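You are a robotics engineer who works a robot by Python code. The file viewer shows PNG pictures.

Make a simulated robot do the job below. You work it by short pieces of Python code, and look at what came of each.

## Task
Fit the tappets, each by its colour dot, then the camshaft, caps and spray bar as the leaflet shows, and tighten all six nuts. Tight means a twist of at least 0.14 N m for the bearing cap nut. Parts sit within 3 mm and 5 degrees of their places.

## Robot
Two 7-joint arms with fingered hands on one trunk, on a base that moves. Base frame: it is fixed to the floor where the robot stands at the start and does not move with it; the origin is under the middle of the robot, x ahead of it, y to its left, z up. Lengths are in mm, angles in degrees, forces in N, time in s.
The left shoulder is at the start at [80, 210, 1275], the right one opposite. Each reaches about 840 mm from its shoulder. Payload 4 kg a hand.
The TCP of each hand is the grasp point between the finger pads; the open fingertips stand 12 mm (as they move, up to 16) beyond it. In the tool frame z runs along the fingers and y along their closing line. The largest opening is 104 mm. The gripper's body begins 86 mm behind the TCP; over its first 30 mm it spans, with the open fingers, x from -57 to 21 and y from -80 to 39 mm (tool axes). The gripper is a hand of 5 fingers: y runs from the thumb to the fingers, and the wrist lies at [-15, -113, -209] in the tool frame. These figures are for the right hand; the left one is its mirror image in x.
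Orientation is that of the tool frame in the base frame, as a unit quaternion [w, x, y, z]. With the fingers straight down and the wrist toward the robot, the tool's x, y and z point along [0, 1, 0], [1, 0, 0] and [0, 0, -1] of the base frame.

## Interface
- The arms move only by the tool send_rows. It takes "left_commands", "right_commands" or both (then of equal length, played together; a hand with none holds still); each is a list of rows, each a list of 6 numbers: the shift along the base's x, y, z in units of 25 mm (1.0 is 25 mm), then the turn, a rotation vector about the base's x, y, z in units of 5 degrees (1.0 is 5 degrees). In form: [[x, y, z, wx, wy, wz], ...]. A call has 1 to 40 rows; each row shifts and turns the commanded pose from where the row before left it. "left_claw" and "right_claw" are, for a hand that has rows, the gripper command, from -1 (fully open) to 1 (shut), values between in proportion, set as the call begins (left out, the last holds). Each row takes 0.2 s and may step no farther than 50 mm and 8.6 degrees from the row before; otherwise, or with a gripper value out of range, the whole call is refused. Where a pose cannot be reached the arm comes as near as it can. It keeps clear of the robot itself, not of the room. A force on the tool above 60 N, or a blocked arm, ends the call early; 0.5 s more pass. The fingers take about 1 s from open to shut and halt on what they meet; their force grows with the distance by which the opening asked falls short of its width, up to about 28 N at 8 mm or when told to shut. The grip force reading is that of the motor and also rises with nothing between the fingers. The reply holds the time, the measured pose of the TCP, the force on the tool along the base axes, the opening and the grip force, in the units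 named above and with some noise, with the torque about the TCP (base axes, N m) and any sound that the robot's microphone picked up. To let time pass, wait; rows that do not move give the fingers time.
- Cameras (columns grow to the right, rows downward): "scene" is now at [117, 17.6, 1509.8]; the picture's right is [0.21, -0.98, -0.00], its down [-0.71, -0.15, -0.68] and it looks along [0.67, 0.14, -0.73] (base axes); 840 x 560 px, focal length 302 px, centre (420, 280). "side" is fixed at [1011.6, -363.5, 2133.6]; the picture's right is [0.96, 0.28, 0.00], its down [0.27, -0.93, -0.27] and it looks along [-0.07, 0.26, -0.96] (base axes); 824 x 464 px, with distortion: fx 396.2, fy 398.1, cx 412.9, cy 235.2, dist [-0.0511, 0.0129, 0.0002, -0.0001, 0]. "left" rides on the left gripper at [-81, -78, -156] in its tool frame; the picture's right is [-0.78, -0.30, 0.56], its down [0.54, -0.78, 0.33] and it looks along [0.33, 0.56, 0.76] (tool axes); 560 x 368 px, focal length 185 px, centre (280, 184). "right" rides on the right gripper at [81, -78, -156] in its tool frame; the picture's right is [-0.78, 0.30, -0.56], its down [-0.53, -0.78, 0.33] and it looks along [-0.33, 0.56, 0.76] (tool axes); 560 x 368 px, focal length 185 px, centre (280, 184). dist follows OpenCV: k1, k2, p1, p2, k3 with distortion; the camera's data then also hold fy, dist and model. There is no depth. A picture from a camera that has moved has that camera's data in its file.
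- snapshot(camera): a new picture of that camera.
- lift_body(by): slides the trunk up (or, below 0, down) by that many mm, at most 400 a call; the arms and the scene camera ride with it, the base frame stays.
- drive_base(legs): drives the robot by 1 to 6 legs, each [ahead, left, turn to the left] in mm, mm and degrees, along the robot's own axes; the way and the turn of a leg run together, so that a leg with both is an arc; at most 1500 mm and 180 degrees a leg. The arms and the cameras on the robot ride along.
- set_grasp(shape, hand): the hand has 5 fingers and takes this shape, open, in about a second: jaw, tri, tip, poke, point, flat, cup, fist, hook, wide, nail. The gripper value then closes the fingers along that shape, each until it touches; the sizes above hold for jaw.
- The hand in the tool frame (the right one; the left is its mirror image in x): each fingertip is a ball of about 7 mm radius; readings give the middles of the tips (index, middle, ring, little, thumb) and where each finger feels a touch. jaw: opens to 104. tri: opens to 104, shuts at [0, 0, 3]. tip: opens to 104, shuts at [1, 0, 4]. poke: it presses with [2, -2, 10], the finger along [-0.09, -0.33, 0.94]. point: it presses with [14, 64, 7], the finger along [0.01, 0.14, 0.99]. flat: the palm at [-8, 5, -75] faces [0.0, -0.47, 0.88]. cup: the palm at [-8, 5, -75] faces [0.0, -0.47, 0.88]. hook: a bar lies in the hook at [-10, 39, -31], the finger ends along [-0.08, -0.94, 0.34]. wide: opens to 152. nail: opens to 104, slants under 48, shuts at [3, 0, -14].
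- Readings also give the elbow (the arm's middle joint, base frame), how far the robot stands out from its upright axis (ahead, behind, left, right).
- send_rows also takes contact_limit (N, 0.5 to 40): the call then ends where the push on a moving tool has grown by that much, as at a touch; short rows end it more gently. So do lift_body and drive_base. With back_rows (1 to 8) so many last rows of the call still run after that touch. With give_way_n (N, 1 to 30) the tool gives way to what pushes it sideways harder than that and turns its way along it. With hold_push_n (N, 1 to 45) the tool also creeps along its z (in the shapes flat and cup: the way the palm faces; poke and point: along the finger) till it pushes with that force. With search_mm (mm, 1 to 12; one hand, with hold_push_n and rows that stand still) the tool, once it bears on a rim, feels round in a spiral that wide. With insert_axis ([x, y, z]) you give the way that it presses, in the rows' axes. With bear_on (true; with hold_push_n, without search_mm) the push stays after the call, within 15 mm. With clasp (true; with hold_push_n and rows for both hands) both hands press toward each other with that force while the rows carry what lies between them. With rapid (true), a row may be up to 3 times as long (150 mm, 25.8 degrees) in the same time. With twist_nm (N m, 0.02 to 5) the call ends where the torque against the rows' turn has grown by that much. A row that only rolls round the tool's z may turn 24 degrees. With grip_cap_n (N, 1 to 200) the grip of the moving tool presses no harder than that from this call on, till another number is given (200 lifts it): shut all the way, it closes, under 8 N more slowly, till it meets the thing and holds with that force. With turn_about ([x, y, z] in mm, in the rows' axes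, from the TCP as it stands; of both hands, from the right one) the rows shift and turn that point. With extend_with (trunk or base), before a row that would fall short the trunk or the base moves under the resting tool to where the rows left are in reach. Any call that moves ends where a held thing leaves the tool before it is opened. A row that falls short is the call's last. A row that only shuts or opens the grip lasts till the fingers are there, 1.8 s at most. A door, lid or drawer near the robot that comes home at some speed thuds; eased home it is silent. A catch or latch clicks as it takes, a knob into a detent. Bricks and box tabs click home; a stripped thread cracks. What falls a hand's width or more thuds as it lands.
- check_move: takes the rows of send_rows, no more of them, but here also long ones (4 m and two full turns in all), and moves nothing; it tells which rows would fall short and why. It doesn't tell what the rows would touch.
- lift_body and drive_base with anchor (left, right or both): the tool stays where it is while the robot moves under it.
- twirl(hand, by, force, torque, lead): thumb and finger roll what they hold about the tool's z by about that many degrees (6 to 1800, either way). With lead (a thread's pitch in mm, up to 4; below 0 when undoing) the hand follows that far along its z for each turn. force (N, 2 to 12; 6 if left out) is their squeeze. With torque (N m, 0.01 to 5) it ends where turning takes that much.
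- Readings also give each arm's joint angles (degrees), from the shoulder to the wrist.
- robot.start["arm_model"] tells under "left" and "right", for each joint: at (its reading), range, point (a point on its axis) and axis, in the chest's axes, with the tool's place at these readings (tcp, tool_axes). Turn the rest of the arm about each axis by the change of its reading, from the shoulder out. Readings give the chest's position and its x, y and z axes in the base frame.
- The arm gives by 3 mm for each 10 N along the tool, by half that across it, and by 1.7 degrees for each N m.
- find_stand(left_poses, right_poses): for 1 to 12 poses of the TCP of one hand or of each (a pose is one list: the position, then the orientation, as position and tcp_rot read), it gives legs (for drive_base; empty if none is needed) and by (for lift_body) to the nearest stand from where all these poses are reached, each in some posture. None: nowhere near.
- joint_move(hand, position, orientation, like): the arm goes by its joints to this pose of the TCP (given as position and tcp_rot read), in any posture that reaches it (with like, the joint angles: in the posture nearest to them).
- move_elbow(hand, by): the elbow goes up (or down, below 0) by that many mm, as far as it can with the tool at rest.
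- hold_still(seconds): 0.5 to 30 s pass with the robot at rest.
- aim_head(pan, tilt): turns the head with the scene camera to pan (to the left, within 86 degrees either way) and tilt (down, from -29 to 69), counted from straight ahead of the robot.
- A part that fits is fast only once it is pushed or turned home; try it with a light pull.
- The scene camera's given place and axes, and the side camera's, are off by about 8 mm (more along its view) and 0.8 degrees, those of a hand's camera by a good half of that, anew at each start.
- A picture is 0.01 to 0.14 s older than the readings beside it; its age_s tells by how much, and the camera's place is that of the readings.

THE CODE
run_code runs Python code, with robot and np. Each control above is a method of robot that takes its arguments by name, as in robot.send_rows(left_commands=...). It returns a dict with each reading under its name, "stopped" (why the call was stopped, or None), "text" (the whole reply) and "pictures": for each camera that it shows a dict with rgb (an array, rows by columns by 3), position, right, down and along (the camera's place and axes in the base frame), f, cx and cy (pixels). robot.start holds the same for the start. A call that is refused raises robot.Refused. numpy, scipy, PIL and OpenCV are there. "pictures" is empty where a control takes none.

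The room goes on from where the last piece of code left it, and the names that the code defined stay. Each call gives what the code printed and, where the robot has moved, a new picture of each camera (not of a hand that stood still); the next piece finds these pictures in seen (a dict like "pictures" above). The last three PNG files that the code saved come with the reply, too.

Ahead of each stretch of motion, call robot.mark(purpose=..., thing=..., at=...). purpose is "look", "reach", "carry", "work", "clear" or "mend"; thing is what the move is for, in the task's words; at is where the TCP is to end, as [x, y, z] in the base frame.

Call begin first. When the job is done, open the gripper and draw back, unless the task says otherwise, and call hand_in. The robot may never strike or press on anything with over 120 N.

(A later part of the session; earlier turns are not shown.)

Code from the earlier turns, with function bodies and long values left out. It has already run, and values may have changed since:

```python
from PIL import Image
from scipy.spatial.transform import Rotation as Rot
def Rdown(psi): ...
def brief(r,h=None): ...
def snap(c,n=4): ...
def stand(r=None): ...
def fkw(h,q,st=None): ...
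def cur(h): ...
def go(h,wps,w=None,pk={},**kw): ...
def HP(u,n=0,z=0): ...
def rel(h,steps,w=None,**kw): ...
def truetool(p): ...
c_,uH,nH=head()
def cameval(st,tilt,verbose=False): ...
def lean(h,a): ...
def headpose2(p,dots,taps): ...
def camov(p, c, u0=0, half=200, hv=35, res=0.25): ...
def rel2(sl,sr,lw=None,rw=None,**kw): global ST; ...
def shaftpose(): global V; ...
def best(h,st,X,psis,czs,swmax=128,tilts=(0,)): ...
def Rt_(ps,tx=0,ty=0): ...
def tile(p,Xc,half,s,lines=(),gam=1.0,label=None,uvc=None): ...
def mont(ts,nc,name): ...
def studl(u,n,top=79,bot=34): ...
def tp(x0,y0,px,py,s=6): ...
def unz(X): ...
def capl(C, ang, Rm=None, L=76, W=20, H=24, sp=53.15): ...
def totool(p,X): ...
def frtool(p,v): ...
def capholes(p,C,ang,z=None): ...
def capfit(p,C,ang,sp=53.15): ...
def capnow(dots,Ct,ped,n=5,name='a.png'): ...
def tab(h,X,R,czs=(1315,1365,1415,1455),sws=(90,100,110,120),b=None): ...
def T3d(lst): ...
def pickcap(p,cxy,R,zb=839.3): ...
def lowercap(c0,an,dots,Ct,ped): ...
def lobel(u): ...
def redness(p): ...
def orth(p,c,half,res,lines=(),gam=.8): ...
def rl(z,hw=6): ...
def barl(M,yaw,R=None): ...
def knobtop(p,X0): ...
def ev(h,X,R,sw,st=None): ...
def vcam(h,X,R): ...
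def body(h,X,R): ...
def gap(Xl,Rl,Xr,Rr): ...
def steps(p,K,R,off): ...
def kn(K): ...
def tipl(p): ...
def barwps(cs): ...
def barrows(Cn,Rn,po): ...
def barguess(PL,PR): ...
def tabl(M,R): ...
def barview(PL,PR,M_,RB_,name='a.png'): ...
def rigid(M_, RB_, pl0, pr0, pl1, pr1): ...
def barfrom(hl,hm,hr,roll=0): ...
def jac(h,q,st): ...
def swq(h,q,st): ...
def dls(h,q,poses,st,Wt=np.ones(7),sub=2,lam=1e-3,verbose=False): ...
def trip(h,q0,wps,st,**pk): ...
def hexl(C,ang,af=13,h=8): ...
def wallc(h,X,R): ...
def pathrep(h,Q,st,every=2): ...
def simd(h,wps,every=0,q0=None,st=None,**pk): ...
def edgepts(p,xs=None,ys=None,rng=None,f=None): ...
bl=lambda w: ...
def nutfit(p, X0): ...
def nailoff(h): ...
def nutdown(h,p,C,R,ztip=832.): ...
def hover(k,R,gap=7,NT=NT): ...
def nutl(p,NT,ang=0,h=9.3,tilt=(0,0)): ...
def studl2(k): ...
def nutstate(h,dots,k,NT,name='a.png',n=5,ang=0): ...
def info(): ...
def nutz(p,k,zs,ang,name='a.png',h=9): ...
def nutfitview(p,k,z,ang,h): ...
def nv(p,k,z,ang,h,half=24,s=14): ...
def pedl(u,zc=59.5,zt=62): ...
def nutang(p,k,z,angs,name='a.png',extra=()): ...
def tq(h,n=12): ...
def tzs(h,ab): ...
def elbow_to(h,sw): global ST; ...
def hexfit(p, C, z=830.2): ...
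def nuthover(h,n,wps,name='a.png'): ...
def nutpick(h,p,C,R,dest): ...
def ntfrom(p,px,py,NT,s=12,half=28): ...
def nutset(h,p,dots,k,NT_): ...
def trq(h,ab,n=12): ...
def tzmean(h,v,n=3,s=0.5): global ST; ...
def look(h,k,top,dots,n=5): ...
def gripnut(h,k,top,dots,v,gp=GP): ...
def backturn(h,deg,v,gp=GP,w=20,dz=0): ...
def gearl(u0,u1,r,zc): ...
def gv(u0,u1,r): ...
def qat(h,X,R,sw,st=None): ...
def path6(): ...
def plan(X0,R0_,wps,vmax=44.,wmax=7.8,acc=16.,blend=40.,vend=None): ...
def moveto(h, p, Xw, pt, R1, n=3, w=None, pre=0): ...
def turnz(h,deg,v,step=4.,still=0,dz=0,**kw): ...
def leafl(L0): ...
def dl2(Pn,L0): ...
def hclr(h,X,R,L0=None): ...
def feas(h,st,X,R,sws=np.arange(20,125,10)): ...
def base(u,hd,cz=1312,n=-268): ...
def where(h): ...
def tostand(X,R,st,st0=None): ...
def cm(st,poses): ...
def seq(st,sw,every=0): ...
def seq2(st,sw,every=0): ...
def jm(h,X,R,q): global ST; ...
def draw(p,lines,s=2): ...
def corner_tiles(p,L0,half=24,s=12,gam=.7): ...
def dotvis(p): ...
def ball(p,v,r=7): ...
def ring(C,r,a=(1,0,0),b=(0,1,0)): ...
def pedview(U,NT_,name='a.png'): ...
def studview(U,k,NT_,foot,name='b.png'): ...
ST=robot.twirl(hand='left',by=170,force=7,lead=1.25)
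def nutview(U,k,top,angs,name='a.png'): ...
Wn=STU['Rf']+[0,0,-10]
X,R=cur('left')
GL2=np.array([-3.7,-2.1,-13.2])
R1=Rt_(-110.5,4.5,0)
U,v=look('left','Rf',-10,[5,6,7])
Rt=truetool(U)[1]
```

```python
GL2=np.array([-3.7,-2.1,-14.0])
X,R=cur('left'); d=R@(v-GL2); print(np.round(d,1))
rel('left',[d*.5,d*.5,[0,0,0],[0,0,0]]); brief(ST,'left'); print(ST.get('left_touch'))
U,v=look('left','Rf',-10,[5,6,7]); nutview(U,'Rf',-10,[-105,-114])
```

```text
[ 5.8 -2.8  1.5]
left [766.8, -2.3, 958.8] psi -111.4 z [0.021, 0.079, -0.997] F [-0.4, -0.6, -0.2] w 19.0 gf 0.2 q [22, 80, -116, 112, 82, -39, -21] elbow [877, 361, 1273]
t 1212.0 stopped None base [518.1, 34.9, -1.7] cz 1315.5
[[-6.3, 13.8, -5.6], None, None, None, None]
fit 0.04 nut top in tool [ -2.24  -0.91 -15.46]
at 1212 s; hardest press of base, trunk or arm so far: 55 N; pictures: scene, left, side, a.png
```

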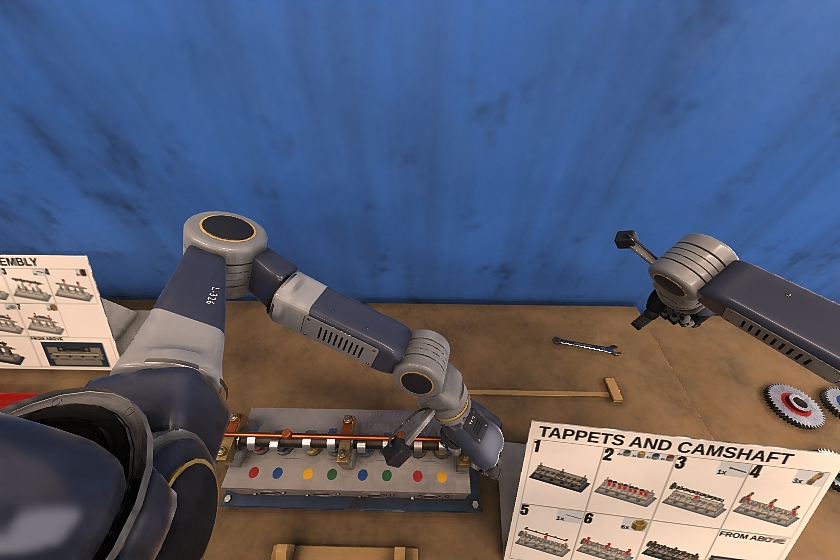

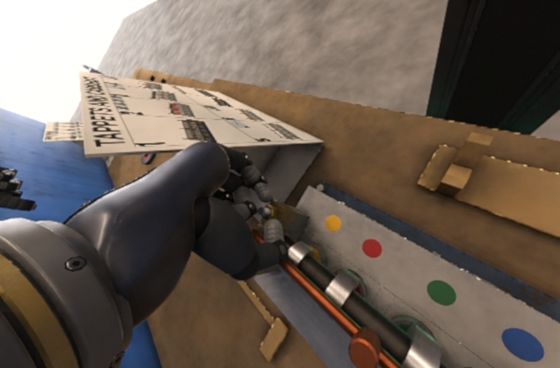

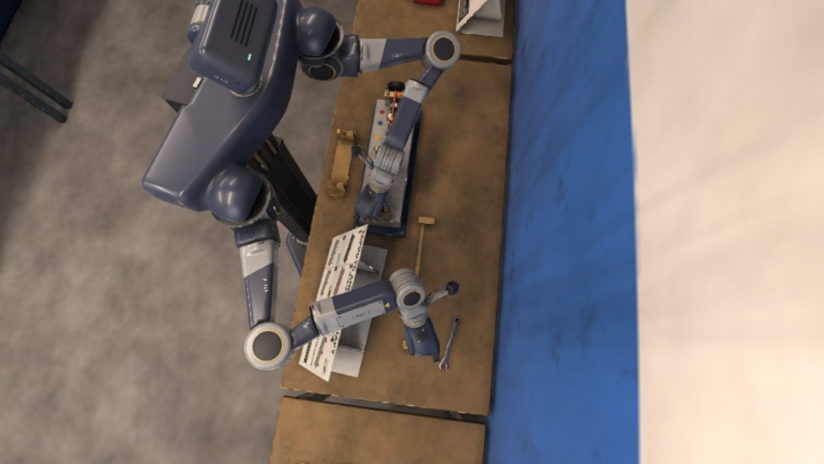

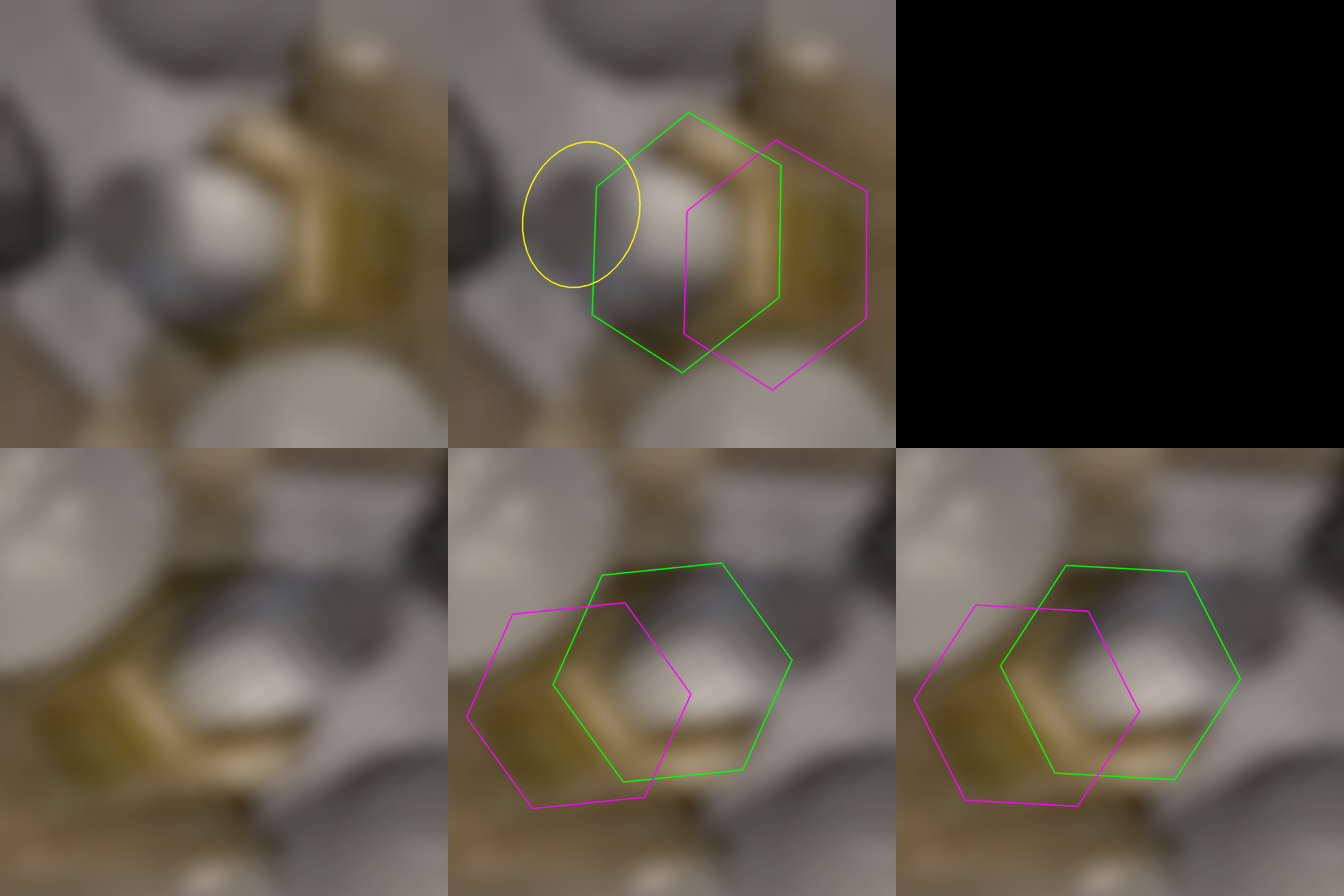

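```python
X,R=cur('left'); d=R@(v-GL2); print(np.round(d,1))
rel('left',[d,[0,0,0],[0,0,0]]); brief(ST,'left'); print(ST.get('left_touch'))
U,v=look('left','Rf',-10,[5,6,7]); nutview(U,'Rf',-10,[-105,-114])
```

```text
[ 0.9 -1.8  1.3]
left [768.2, -3.7, 960.9] psi -111.5 z [0.021, 0.079, -0.997] F [-0.3, -0.8, 0.2] w 18.0 gf 0.1 q [21, 80, -116, 112, 83, -39, -21] elbow [872, 360, 1273]
t 1212.8 stopped None base [518.2, 34.9, -1.7] cz 1315.6
None
fit 0.02 nut top in tool [ -3.14  -2.38 -13.41]
at 1213 s; hardest press of base, trunk or arm so far: 55 N; pictures: scene, side, a.png
```

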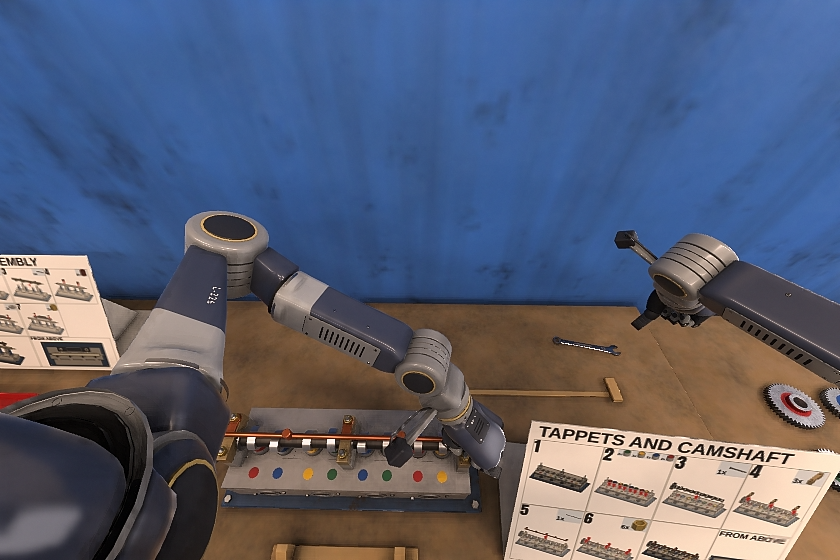

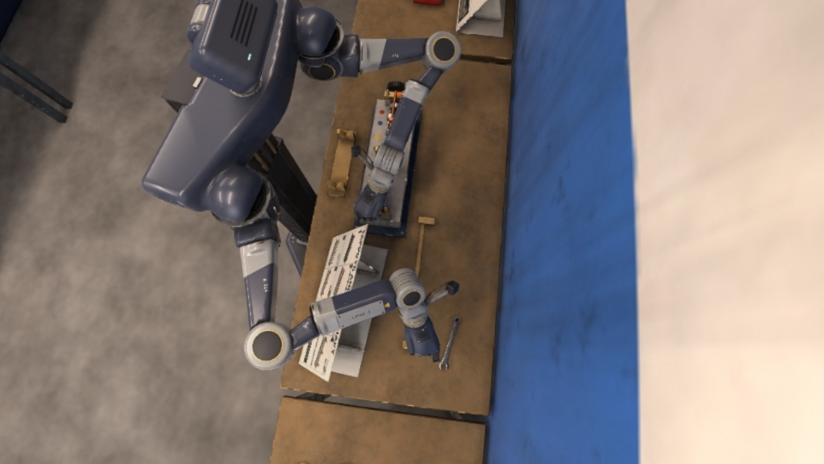

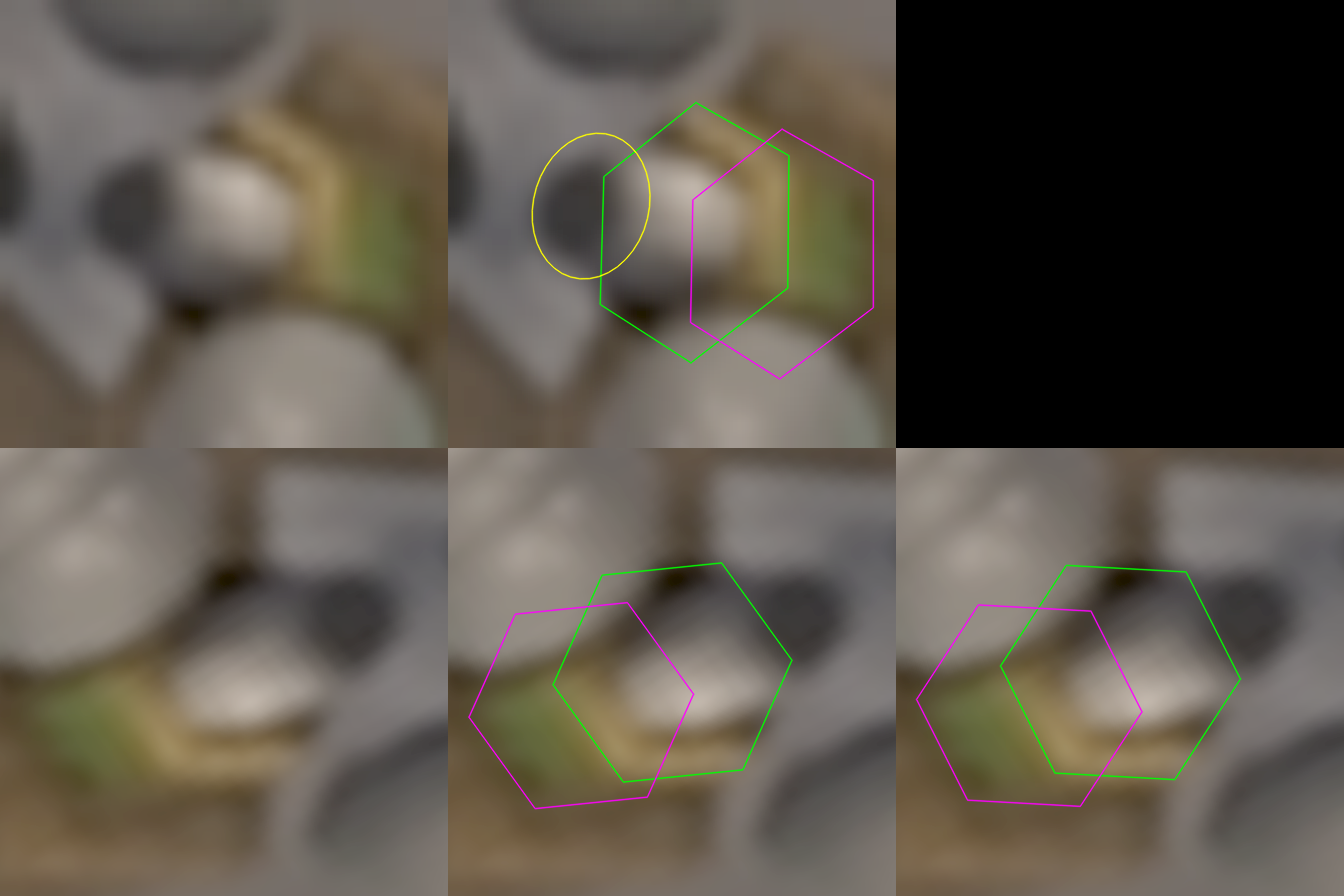

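```python
robot.mark(purpose='work',thing='bearing cap nut',at=[float(x) for x in cur('left')[0]])
X,R=cur('left'); d=R@np.array([.6,0,.9])
rel('left',[[0,0,0],d],w=13.5); brief(ST,'left'); print(ST.get('left_touch'))
rel('left',[[0,0,0]]*3,w=0,grip_cap_n=200); brief(ST,'left'); print([ST['left_fingertips'][i] for i in (0,4)],ST.get('left_touch'),ST['left_wrist_torque'])
U,v=look('left','Rf',-10,[5,6,7]); nutview(U,'Rf',-10,[-107,-114])
```

```text
left [768.6, -3.4, 960.6] psi -111.5 z [0.019, 0.08, -0.997] F [0.1, 1.2, 0.6] w 13.9 gf 0.0 q [21, 80, -116, 112, 83, -39, -21] elbow [874, 359, 1272]
t 1213.9 stopped None base [518.2, 34.9, -1.7] cz 1315.6
[None, None, None, None, [-1.9, -9.1, -14.5]]
left [768.5, -3.3, 961.1] psi -111.6 z [0.019, 0.078, -0.997] F [-0.1, 1.5, 4.1] w 7.0 gf 27.8 q [21, 80, -116, 112, 83, -39, -21] elbow [874, 359, 1272]
t 1215.4 stopped None base [518.2, 34.9, -1.7] cz 1315.6
[[-3.8, 10.7, -13.2], [-2.7, -12.9, -15.1]] [[0.2, 4.6, -7.5], None, None, None, [-0.9, -8.4, -9.9]] [-0.03, 0.03, -0.02]
fit 0.03 nut top in tool [ -3.4   -2.06 -13.73]
at 1215 s; hardest press of base, trunk or arm so far: 55 N; pictures: scene, left, side, a.png
```

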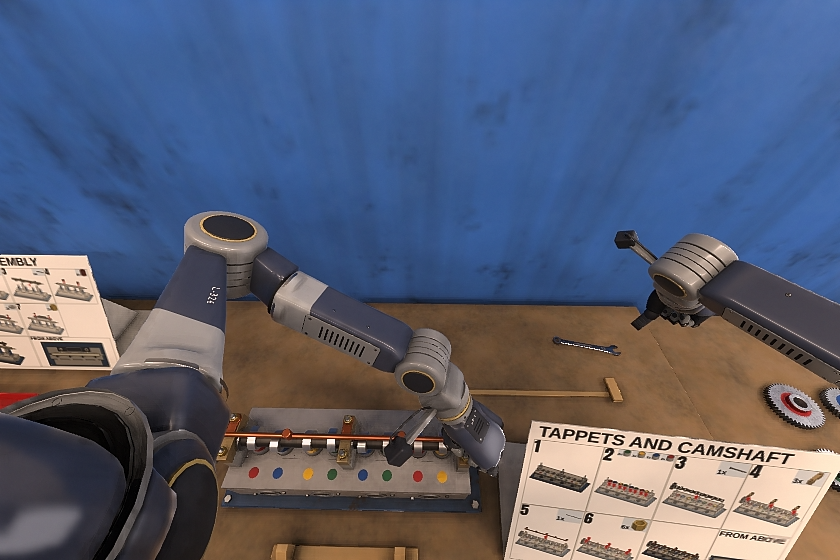

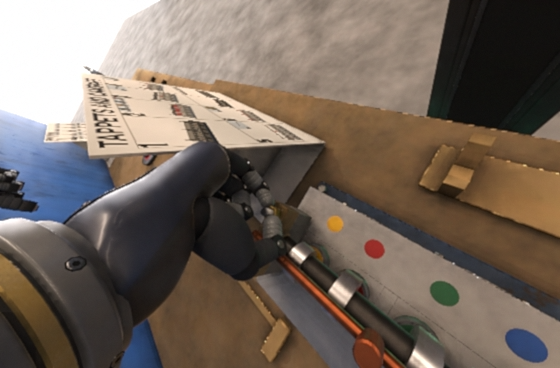

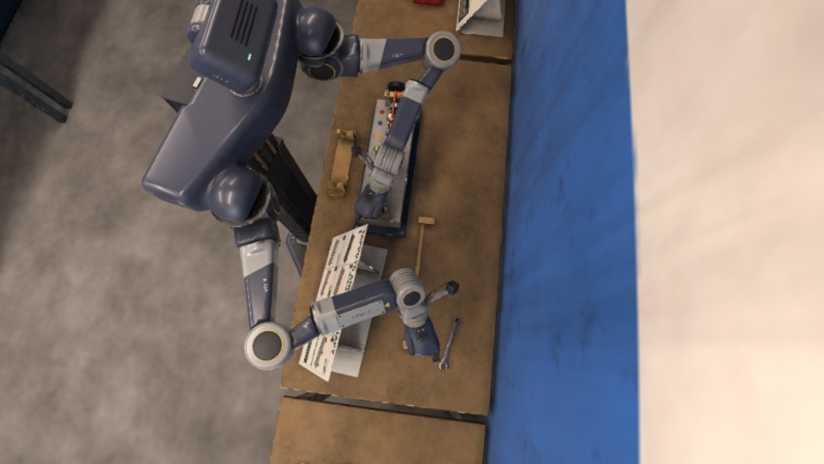

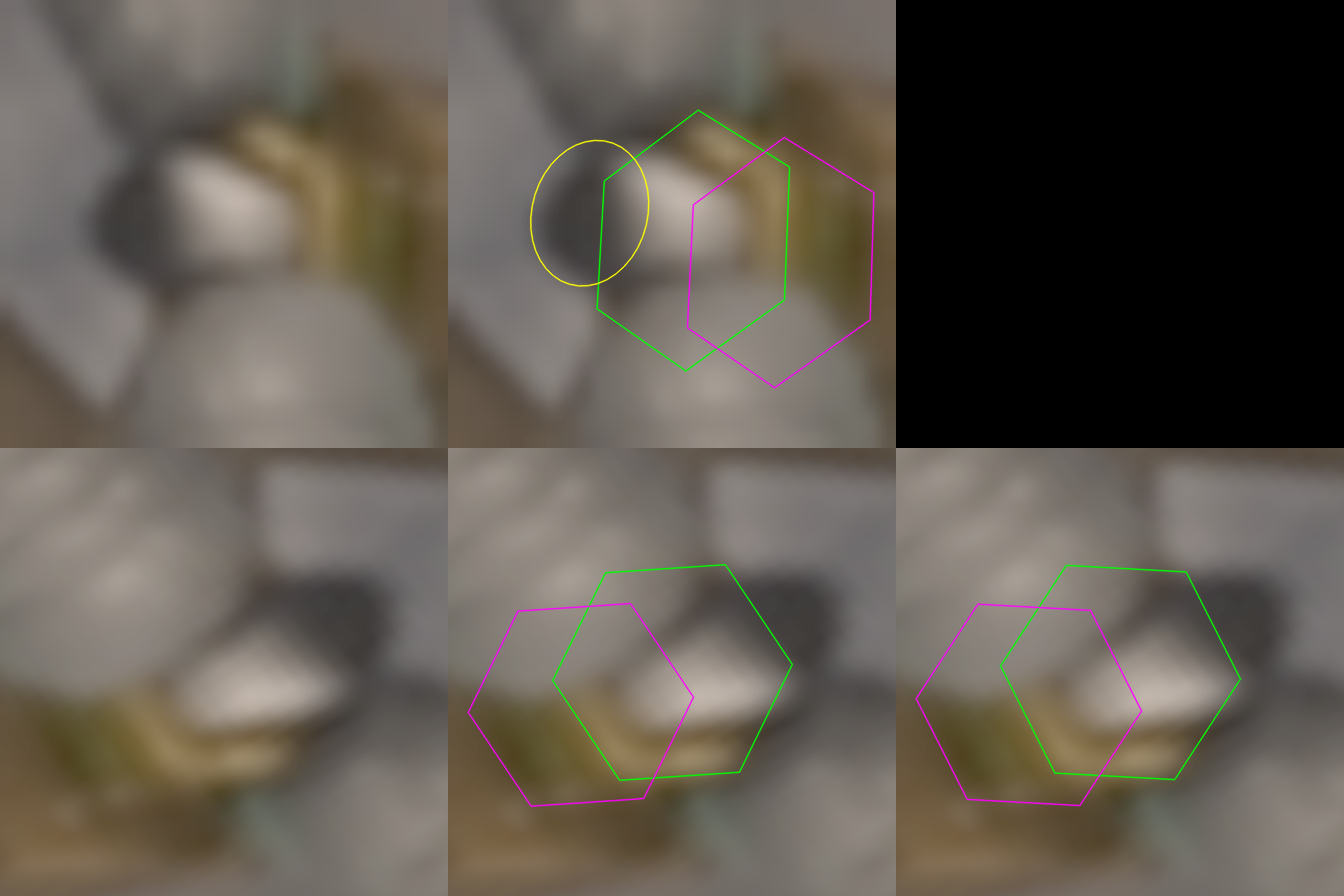

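```python
t=turnz('left',-31,v,twist_nm=0.23,still=2,dz=-1.0)
U,v=look('left','Rf',-10,[5,6,7]); nutview(U,'Rf',-10,[-112,-122]); print(info())
```

```text
psi -141.9 [769.4, -5.9, 960.4] Tz 0.155 [-0.03, 0.04, 0.15] [1.9, -1.3, 6.4] w 6.6 28.2 [[-3.8, 10.7, -13.2], [-5.8, -14.5, -15.0]] [[-6.2, 4.9, -7.5], None, None, None, [-4.2, -9.0, -9.0]] None sw 93
fit 0.06 nut top in tool [ -5.37  -1.63 -13.18]
["left joints allow a turn about the tool's z of: [150.0, -140.0]"]
at 1218 s; hardest press of base, trunk or arm so far: 55 N; pictures: scene, left, side, a.png
```

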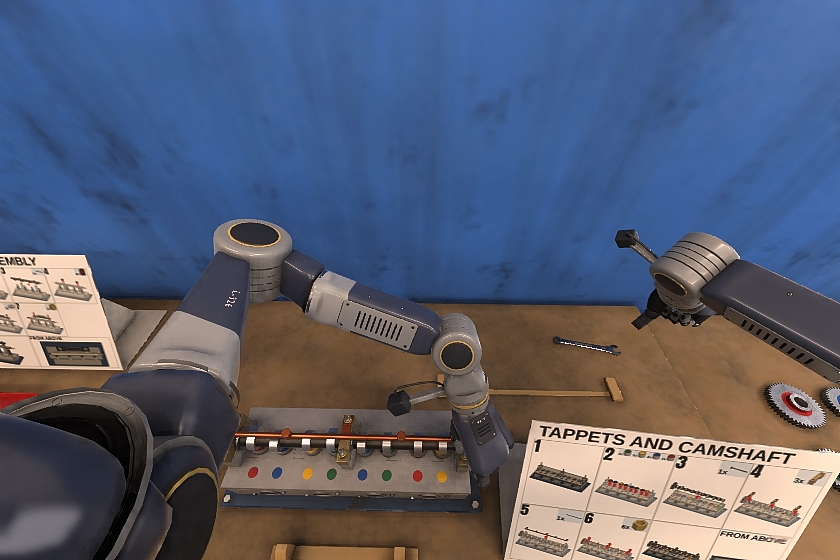

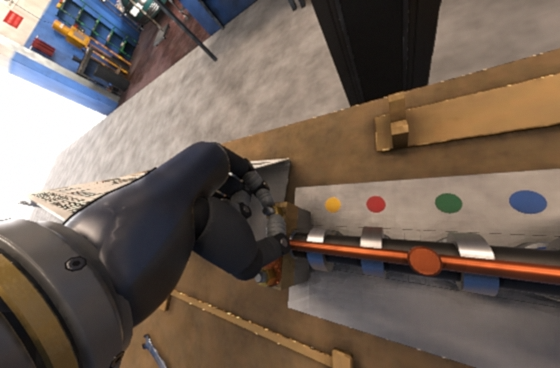

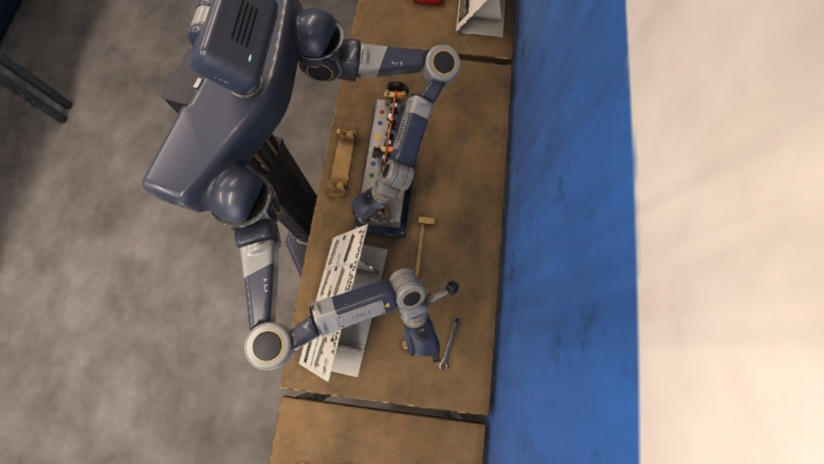

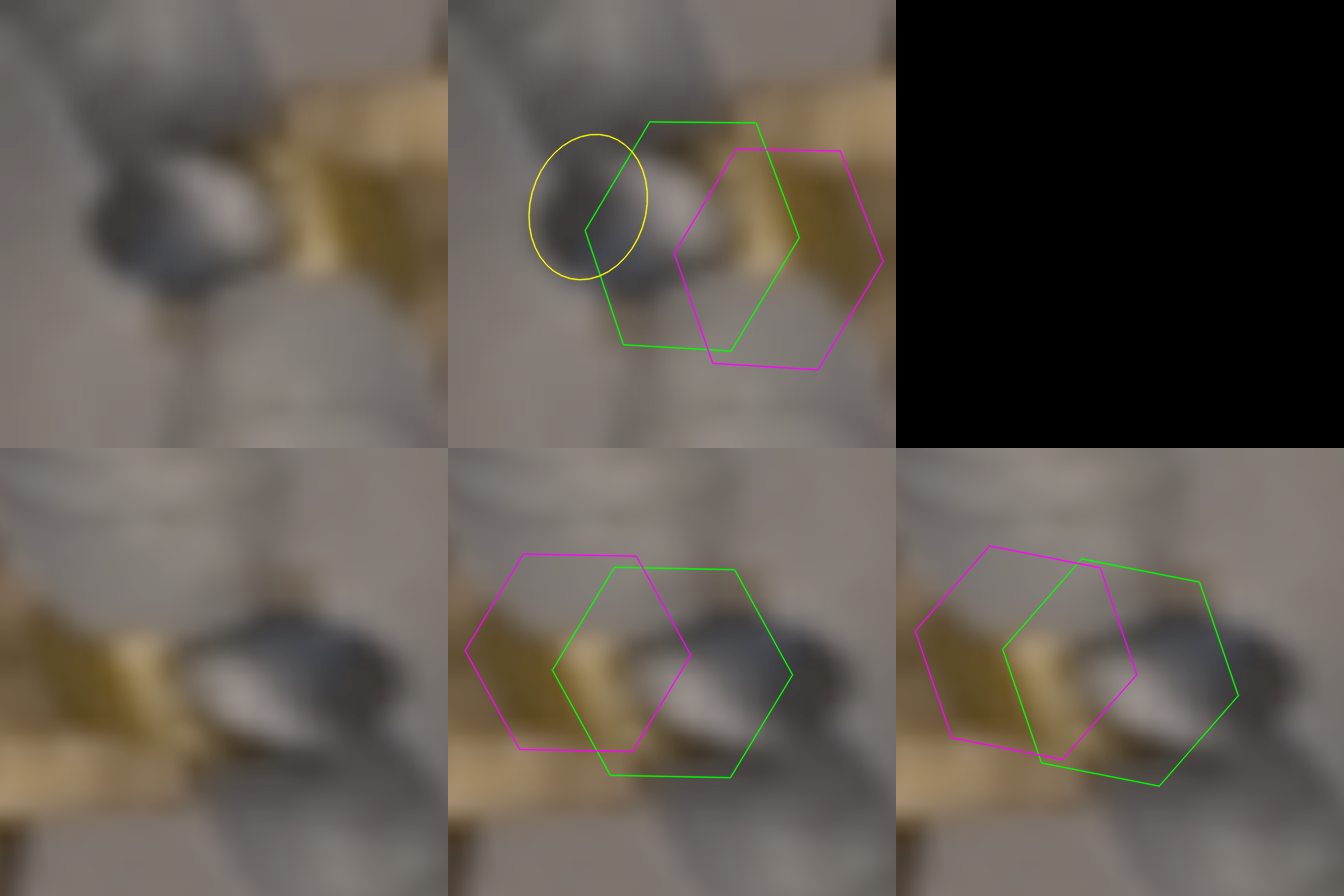

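```python
X,R=cur('left'); ab=R@v; T=[]
for i in range(3):
    ST=robot.hold_still(seconds=0.5); T.append(tzs('left',ab)); print(ST['left_wrist_torque'],ST['left_force'],T[-1])
print(np.mean(T)); print(ST['text'][:1500])
```

```text
[-0.03, 0.02, 0.24] [1.6, -0.5, 5.7] 0.246
[-0.04, 0.05, 0.2] [1.4, -0.4, 4.2] 0.205
[0.0, 0.07, 0.14] [1.5, -0.5, 5.8] 0.145
0.19866666666666666
t: 1219.8
left_position: [769.5, -5.8, 960.4]
left_tcp_rot: [-0.034, 0.899, -0.437, 0.014]
left_force: [1.5, -0.5, 5.8]
left_mean force: [2.44, -0.77, 5.64]
left_wrist_torque: [0.0, 0.07, 0.14]
left_grip_width: 6.7
left_gripper_force: 27.9
left_shape: nail
left_fingertips: [[-3.8, 10.7, -13.2], [8.4, -1.7, -58.6], [25.1, -3.1, -65.6], [36.9, -6.5, -70.9], [-1.5, -13.6, -15.2]]
left_touch: [[-6.6, 5.8, -7.2], -, -, -, [-2.7, -9.1, -9.6]]
left_joint angles: [15.4, 78.1, -109.8, 101.3, 104.2, -55.2, -63.4]
left_elbow: [882.3, 329.1, 1254.7]
right_position: [1044.2, -330.4, 1060.2]
right_tcp_rot: [-0.002, 0.952, 0.305, 0.0]
right_force: [-0.4, 0.5, 0.4]
right_mean force: [0.03, 0.16, -0.2]
right_wrist_torque: [0.01, 0.01, 0.03]
right_grip_width: 40.3
right_gripper_force: 0.2
right_shape: nail
right_fingertips: [[2.1, 27.8, -13.8], [-9.0, -3.1, -46.7], [-25.0, -7.0, -56.8], [-35.5, -7.9, -61.8], [1.0, -28.4, -15.4]]
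right_joint angles: [55.0, 87.1, -96.2, 92.7, 49.8, -85.7, 94.2]
right_elbow: [737.3, -438.9, 1301.6]
trunk travel left (down, up): [-689.0, 151.0]
robot x, y, heading: [518.2, 34.9, -1.7]
stands out: [588.0, 270.0, 371.0, 532.0]
chest position: [516.7, 34.9, 1313.1]
chest axes: [[0.9995, -0.03, -0.0014], [0.03, 0.9996, 0.0005], [0.0014, -0.0006, 1.0]]
head pan, tilt: [11.9, 46.7]
hardest press of base, trunk or arm so far: 55 N
at 1220 s; hardest press of base, trunk or arm so far: 55 N; pictures: scene, side
```

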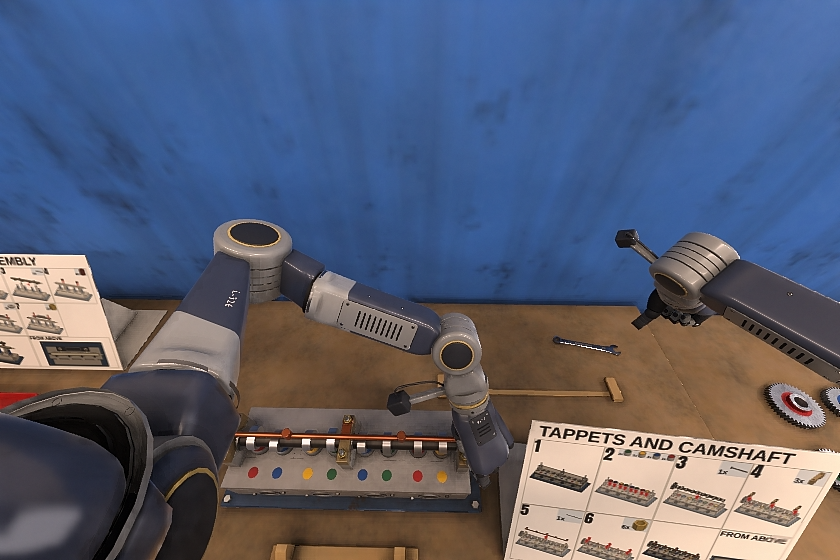

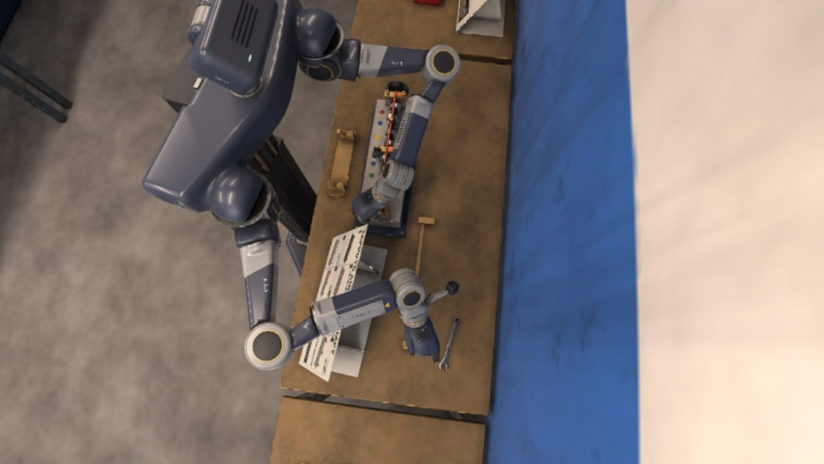

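```python
T=[0.155]+T
for i in range(5):
    ST=robot.hold_still(seconds=0.5); T.append(tzs('left',ab)); print(ST['left_wrist_torque'],ST['left_force'],T[-1],ST['left_touch'])
print(np.mean(T),np.std(T)/np.sqrt(len(T)-1))
U,v=look('left','Rf',-10,[5,6,7]); nutview(U,'Rf',-10,[-112,-122])
```

```text
[0.05, 0.02, 0.13] [1.2, -1.1, 6.1] 0.132 [[-6.1, 5.9, -6.5], None, None, None, [-3.4, -8.6, -8.8]]
[0.01, 0.07, 0.13] [2.4, -0.7, 4.8] 0.139 [[-6.1, 7.2, -7.2], None, None, None, [-4.1, -9.1, -8.9]]
[0.04, 0.05, 0.12] [2.0, -1.6, 4.6] 0.125 [[-6.6, 6.4, -7.9], None, None, None, [-4.1, -9.4, -8.9]]
[0.02, 0.06, 0.05] [2.6, -1.3, 5.2] 0.058 [[-6.1, 5.6, -6.8], None, None, None, [-4.2, -8.6, -8.5]]
[0.03, 0.06, 0.08] [3.1, -0.4, 5.0] 0.093 [[-5.3, 6.2, -7.4], None, None, None, [-4.2, -9.2, -8.4]]
0.14422222222222222 0.018549316981868284
fit 0.04 nut top in tool [ -5.39  -1.55 -13.08]
at 1222 s; hardest press of base, trunk or arm so far: 55 N; pictures: scene, side, a.png
```

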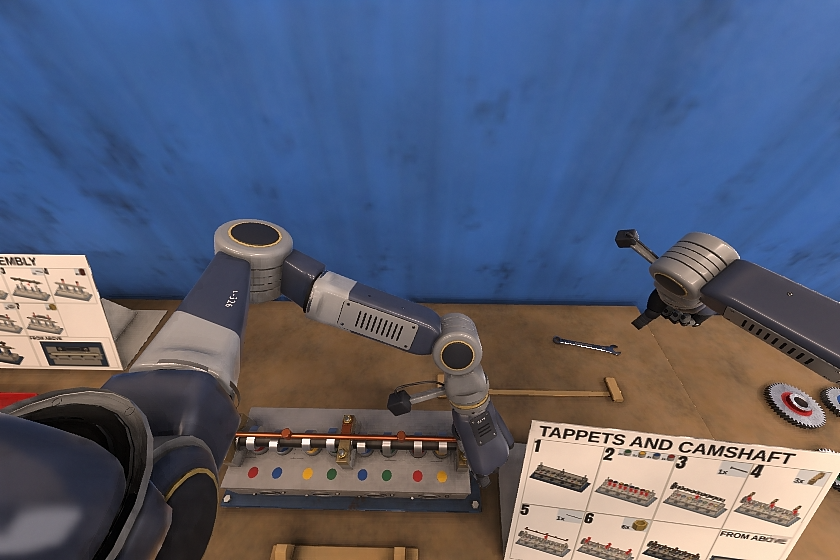

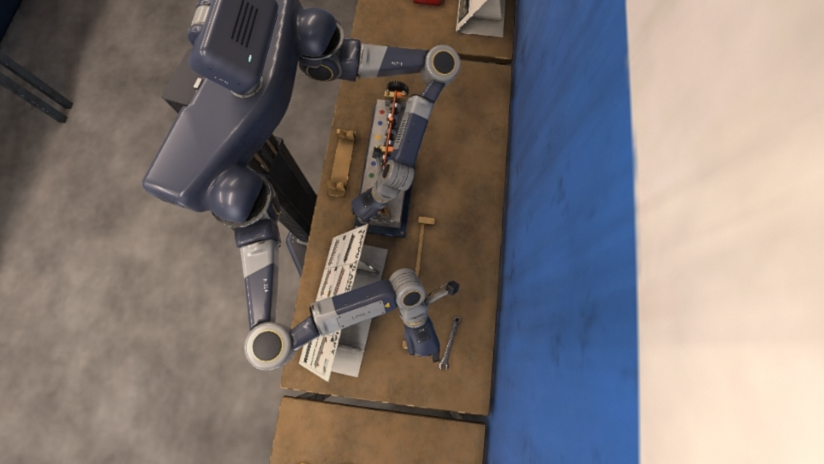

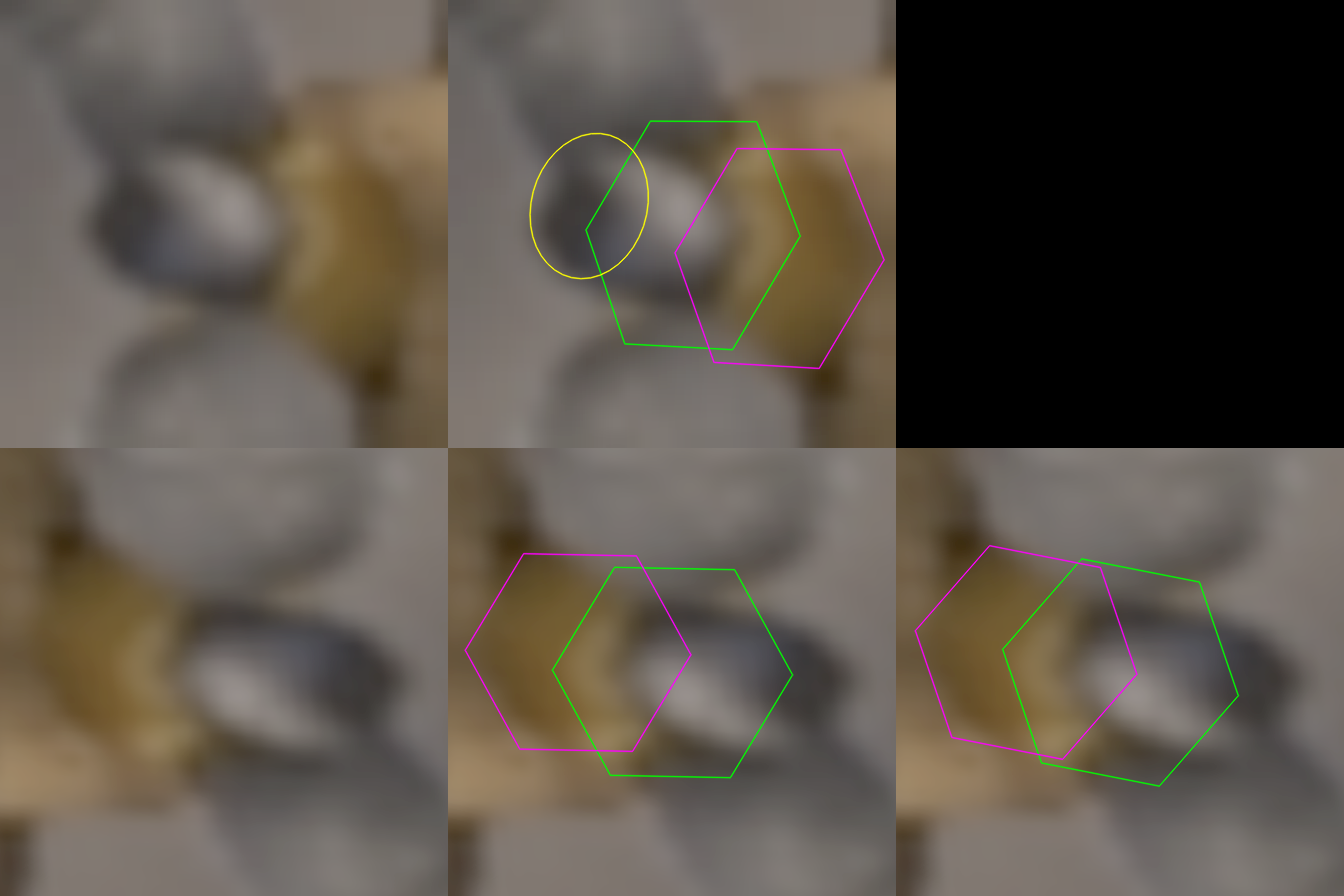

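```python
X,R=cur('left')
robot.mark(purpose='clear',thing='bearing cap nut',at=[float(x) for x in X+[0,0,35]])
rel('left',[[0,0,0]]*2,w=22); brief(ST,'left'); print(ST.get('left_touch'))
U,v=look('left','Rf',-10,[5,6,7],8); nutview(U,'Rf',-10,[-112,-122])
```

```text
left [769.3, -5.5, 960.9] psi -142.1 z [0.056, 0.055, -0.997] F [0.2, 1.1, 3.5] w 22.6 gf 0.1 q [15, 78, -110, 101, 104, -56, -63] elbow [883, 327, 1258]
t 1224.3 stopped None base [518.2, 34.9, -1.7] cz 1313.1
None
fit 0.04 nut top in tool [ -4.96  -1.33 -12.61]
at 1224 s; hardest press of base, trunk or arm so far: 55 N; pictures: scene, left, side, a.png
```

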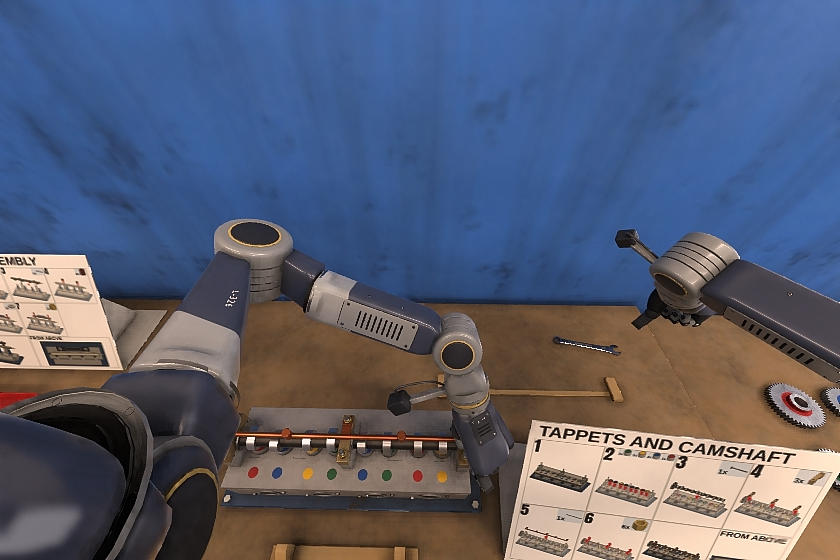

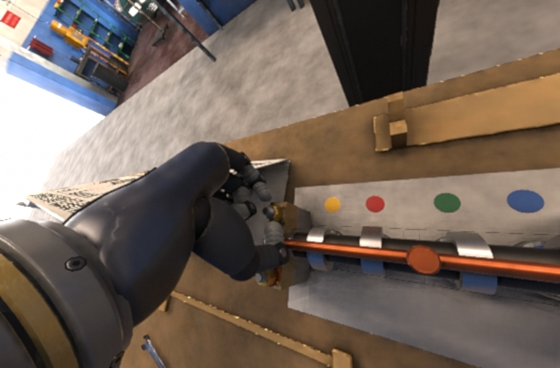

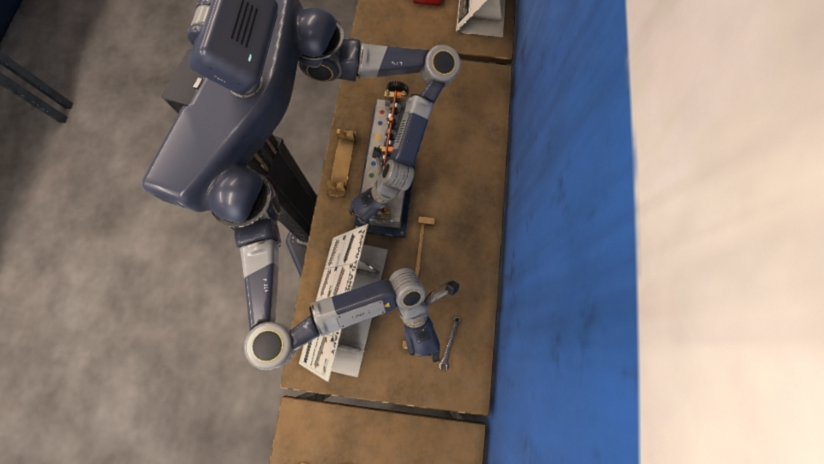

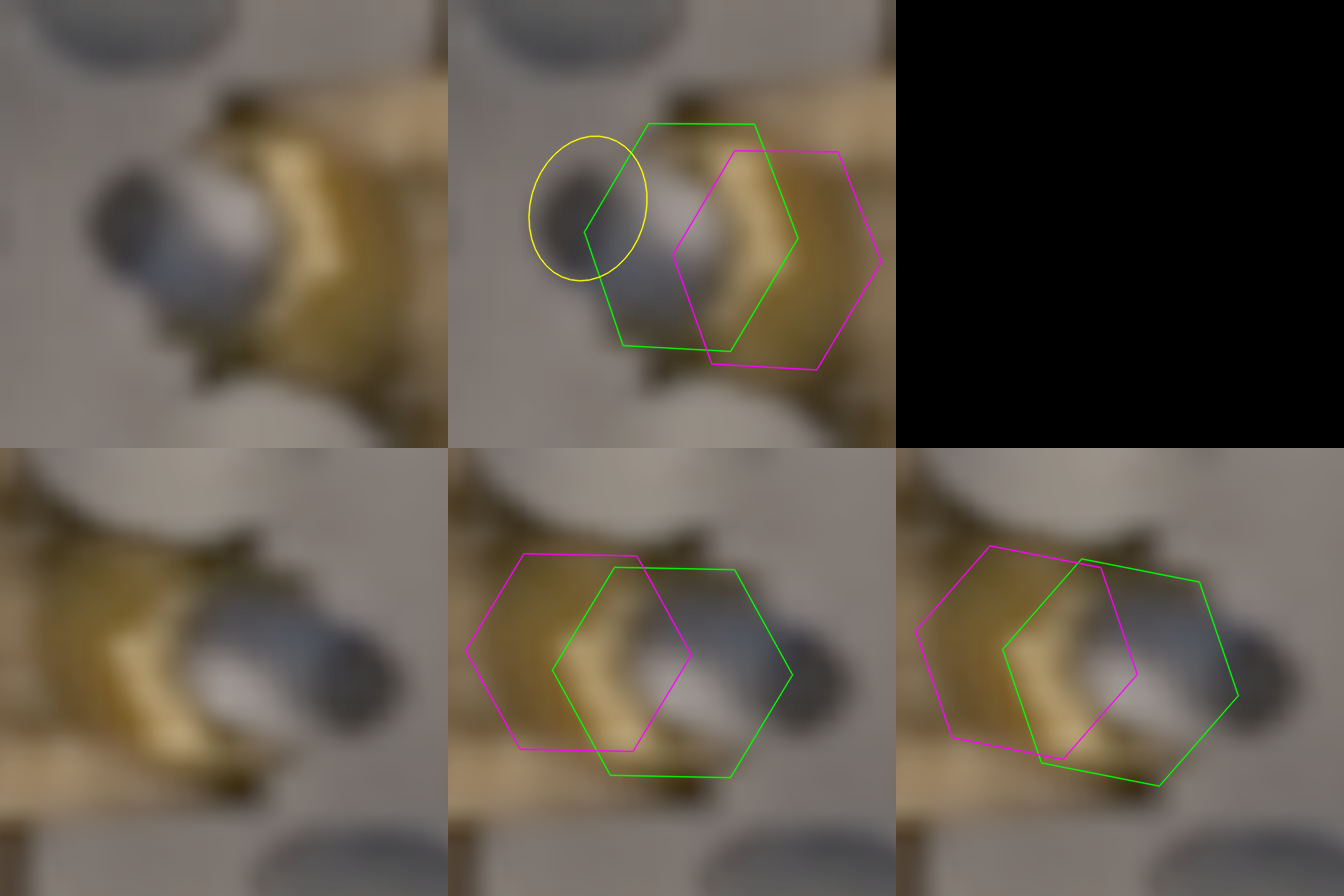

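```python
X,R=cur('left'); Xp=HP(-20,175,190); Rp=Rdown(-50)
wps=[(X+[0,0,34]+uH*6,R,18),(HP(-150,40,170),Rdown(-110),60),(Xp,Rp)]
m,Q=simd('left',wps,2); print([hclr('left',*fkw('left',q,stand())[:2])[0] for q in Q])
```

```text
0 [768  -3 971] tilt 5 sw 93 [  16   79 -109  102  105  -56  -63] [114  26  38  56 148 159 311   1]
2 [ 783   17 1016] tilt 3 sw 94 [  24   84 -104  108  109  -57  -57] [169  50  39  57 199 188 296  40]
4 [ 808   47 1052] tilt 1 sw 94 [  36   88 -100  113  112  -56  -51] [233  98  34  56 237 211 277  80]
6 [ 834   79 1076] tilt 0 sw 95 [ 47  92 -98 116 113 -53 -44] [285 148  31  53 253 229 266 118]
8 [ 862  116 1081] tilt 0 sw 98 [ 57  94 -98 118 112 -50 -37] [324 193  29  50 258 233 260 153]
10 [ 889  152 1086] tilt 0 sw 100 [ 65  97 -98 118 110 -46 -29] [357 237  27  46 266 238 252 156]
12 [ 917  189 1091] tilt 0 sw 104 [ 70 100 -99 117 107 -41 -19] [383 280  24  41 276 243 218 170]
14 [ 934  212 1094] tilt 0 sw 106 [  72  103 -100  117  104  -39  -11] [383 306  21  39 283 247 195 184]
15 [ 936  215 1095] tilt 0 sw 107 [  72  103 -100  116  104  -38  -10] [383 310  21  38 284 248 191 186]
rows 16 min arm,hand,margin,|q6|,head,cam,wall,stud [114  26  21  38 148 159 191   1]
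[13, 18, 32, 47, 66, 91, 109, 129, 151, 175, 200, 227, 254, 276, 289, 294]
at 1224 s; hardest press of base, trunk or arm so far: 55 N; pictures: none, as the robot has not moved
```

```python
robot.mark(purpose='clear',thing='bearing cap nut',at=[float(x) for x in Xp])
go('left',wps,w=23); brief(ST,'right'); print(info())
ps=snap('scene',8); pd=snap('side',8); pl=snap('left',6)
def crop(p,box,s,gam=.75):
    im=Image.fromarray(p['rgb']).crop(box); im=np.array(im.resize((im.width*s,im.height*s),Image.LANCZOS)); return Image.fromarray((255*(im/255.)**gam).astype(np.uint8))
crop(ps,(195,390,505,530),6).save('a.png'); crop(pd,(335,65,445,245),7).rotate(90,expand=True).save('b.png'); crop(ps,(495,410,840,560),5).save('c.png')
```

```text
left [934.0, 214.2, 1091.9] psi -50.6 z [-0.004, -0.001, -1.0] F [0.2, -0.9, 0.3] w 22.5 gf 0.1 q [73, 100, -99, 117, 101, -41, -10] elbow [672, 530, 1370]
t 1228.0 stopped None base [518.2, 34.9, -1.7] cz 1315.4
right [1044.4, -329.9, 1060.3] psi -54.5 z [-0.002, -0.001, -1.0] F [-1.0, -0.6, -0.1] w 40.3 gf 0.1 q [55, 86, -96, 93, 49, -86, 94] elbow [734, -439, 1297]
t 1228.0 stopped None base [518.2, 34.9, -1.7] cz 1315.4
["left joints allow a turn about the tool's z of: [180.0, 0.0]"]
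at 1228 s; hardest press of base, trunk or arm so far: 55 N; pictures: scene, left, side, a.png, b.png, c.png
```

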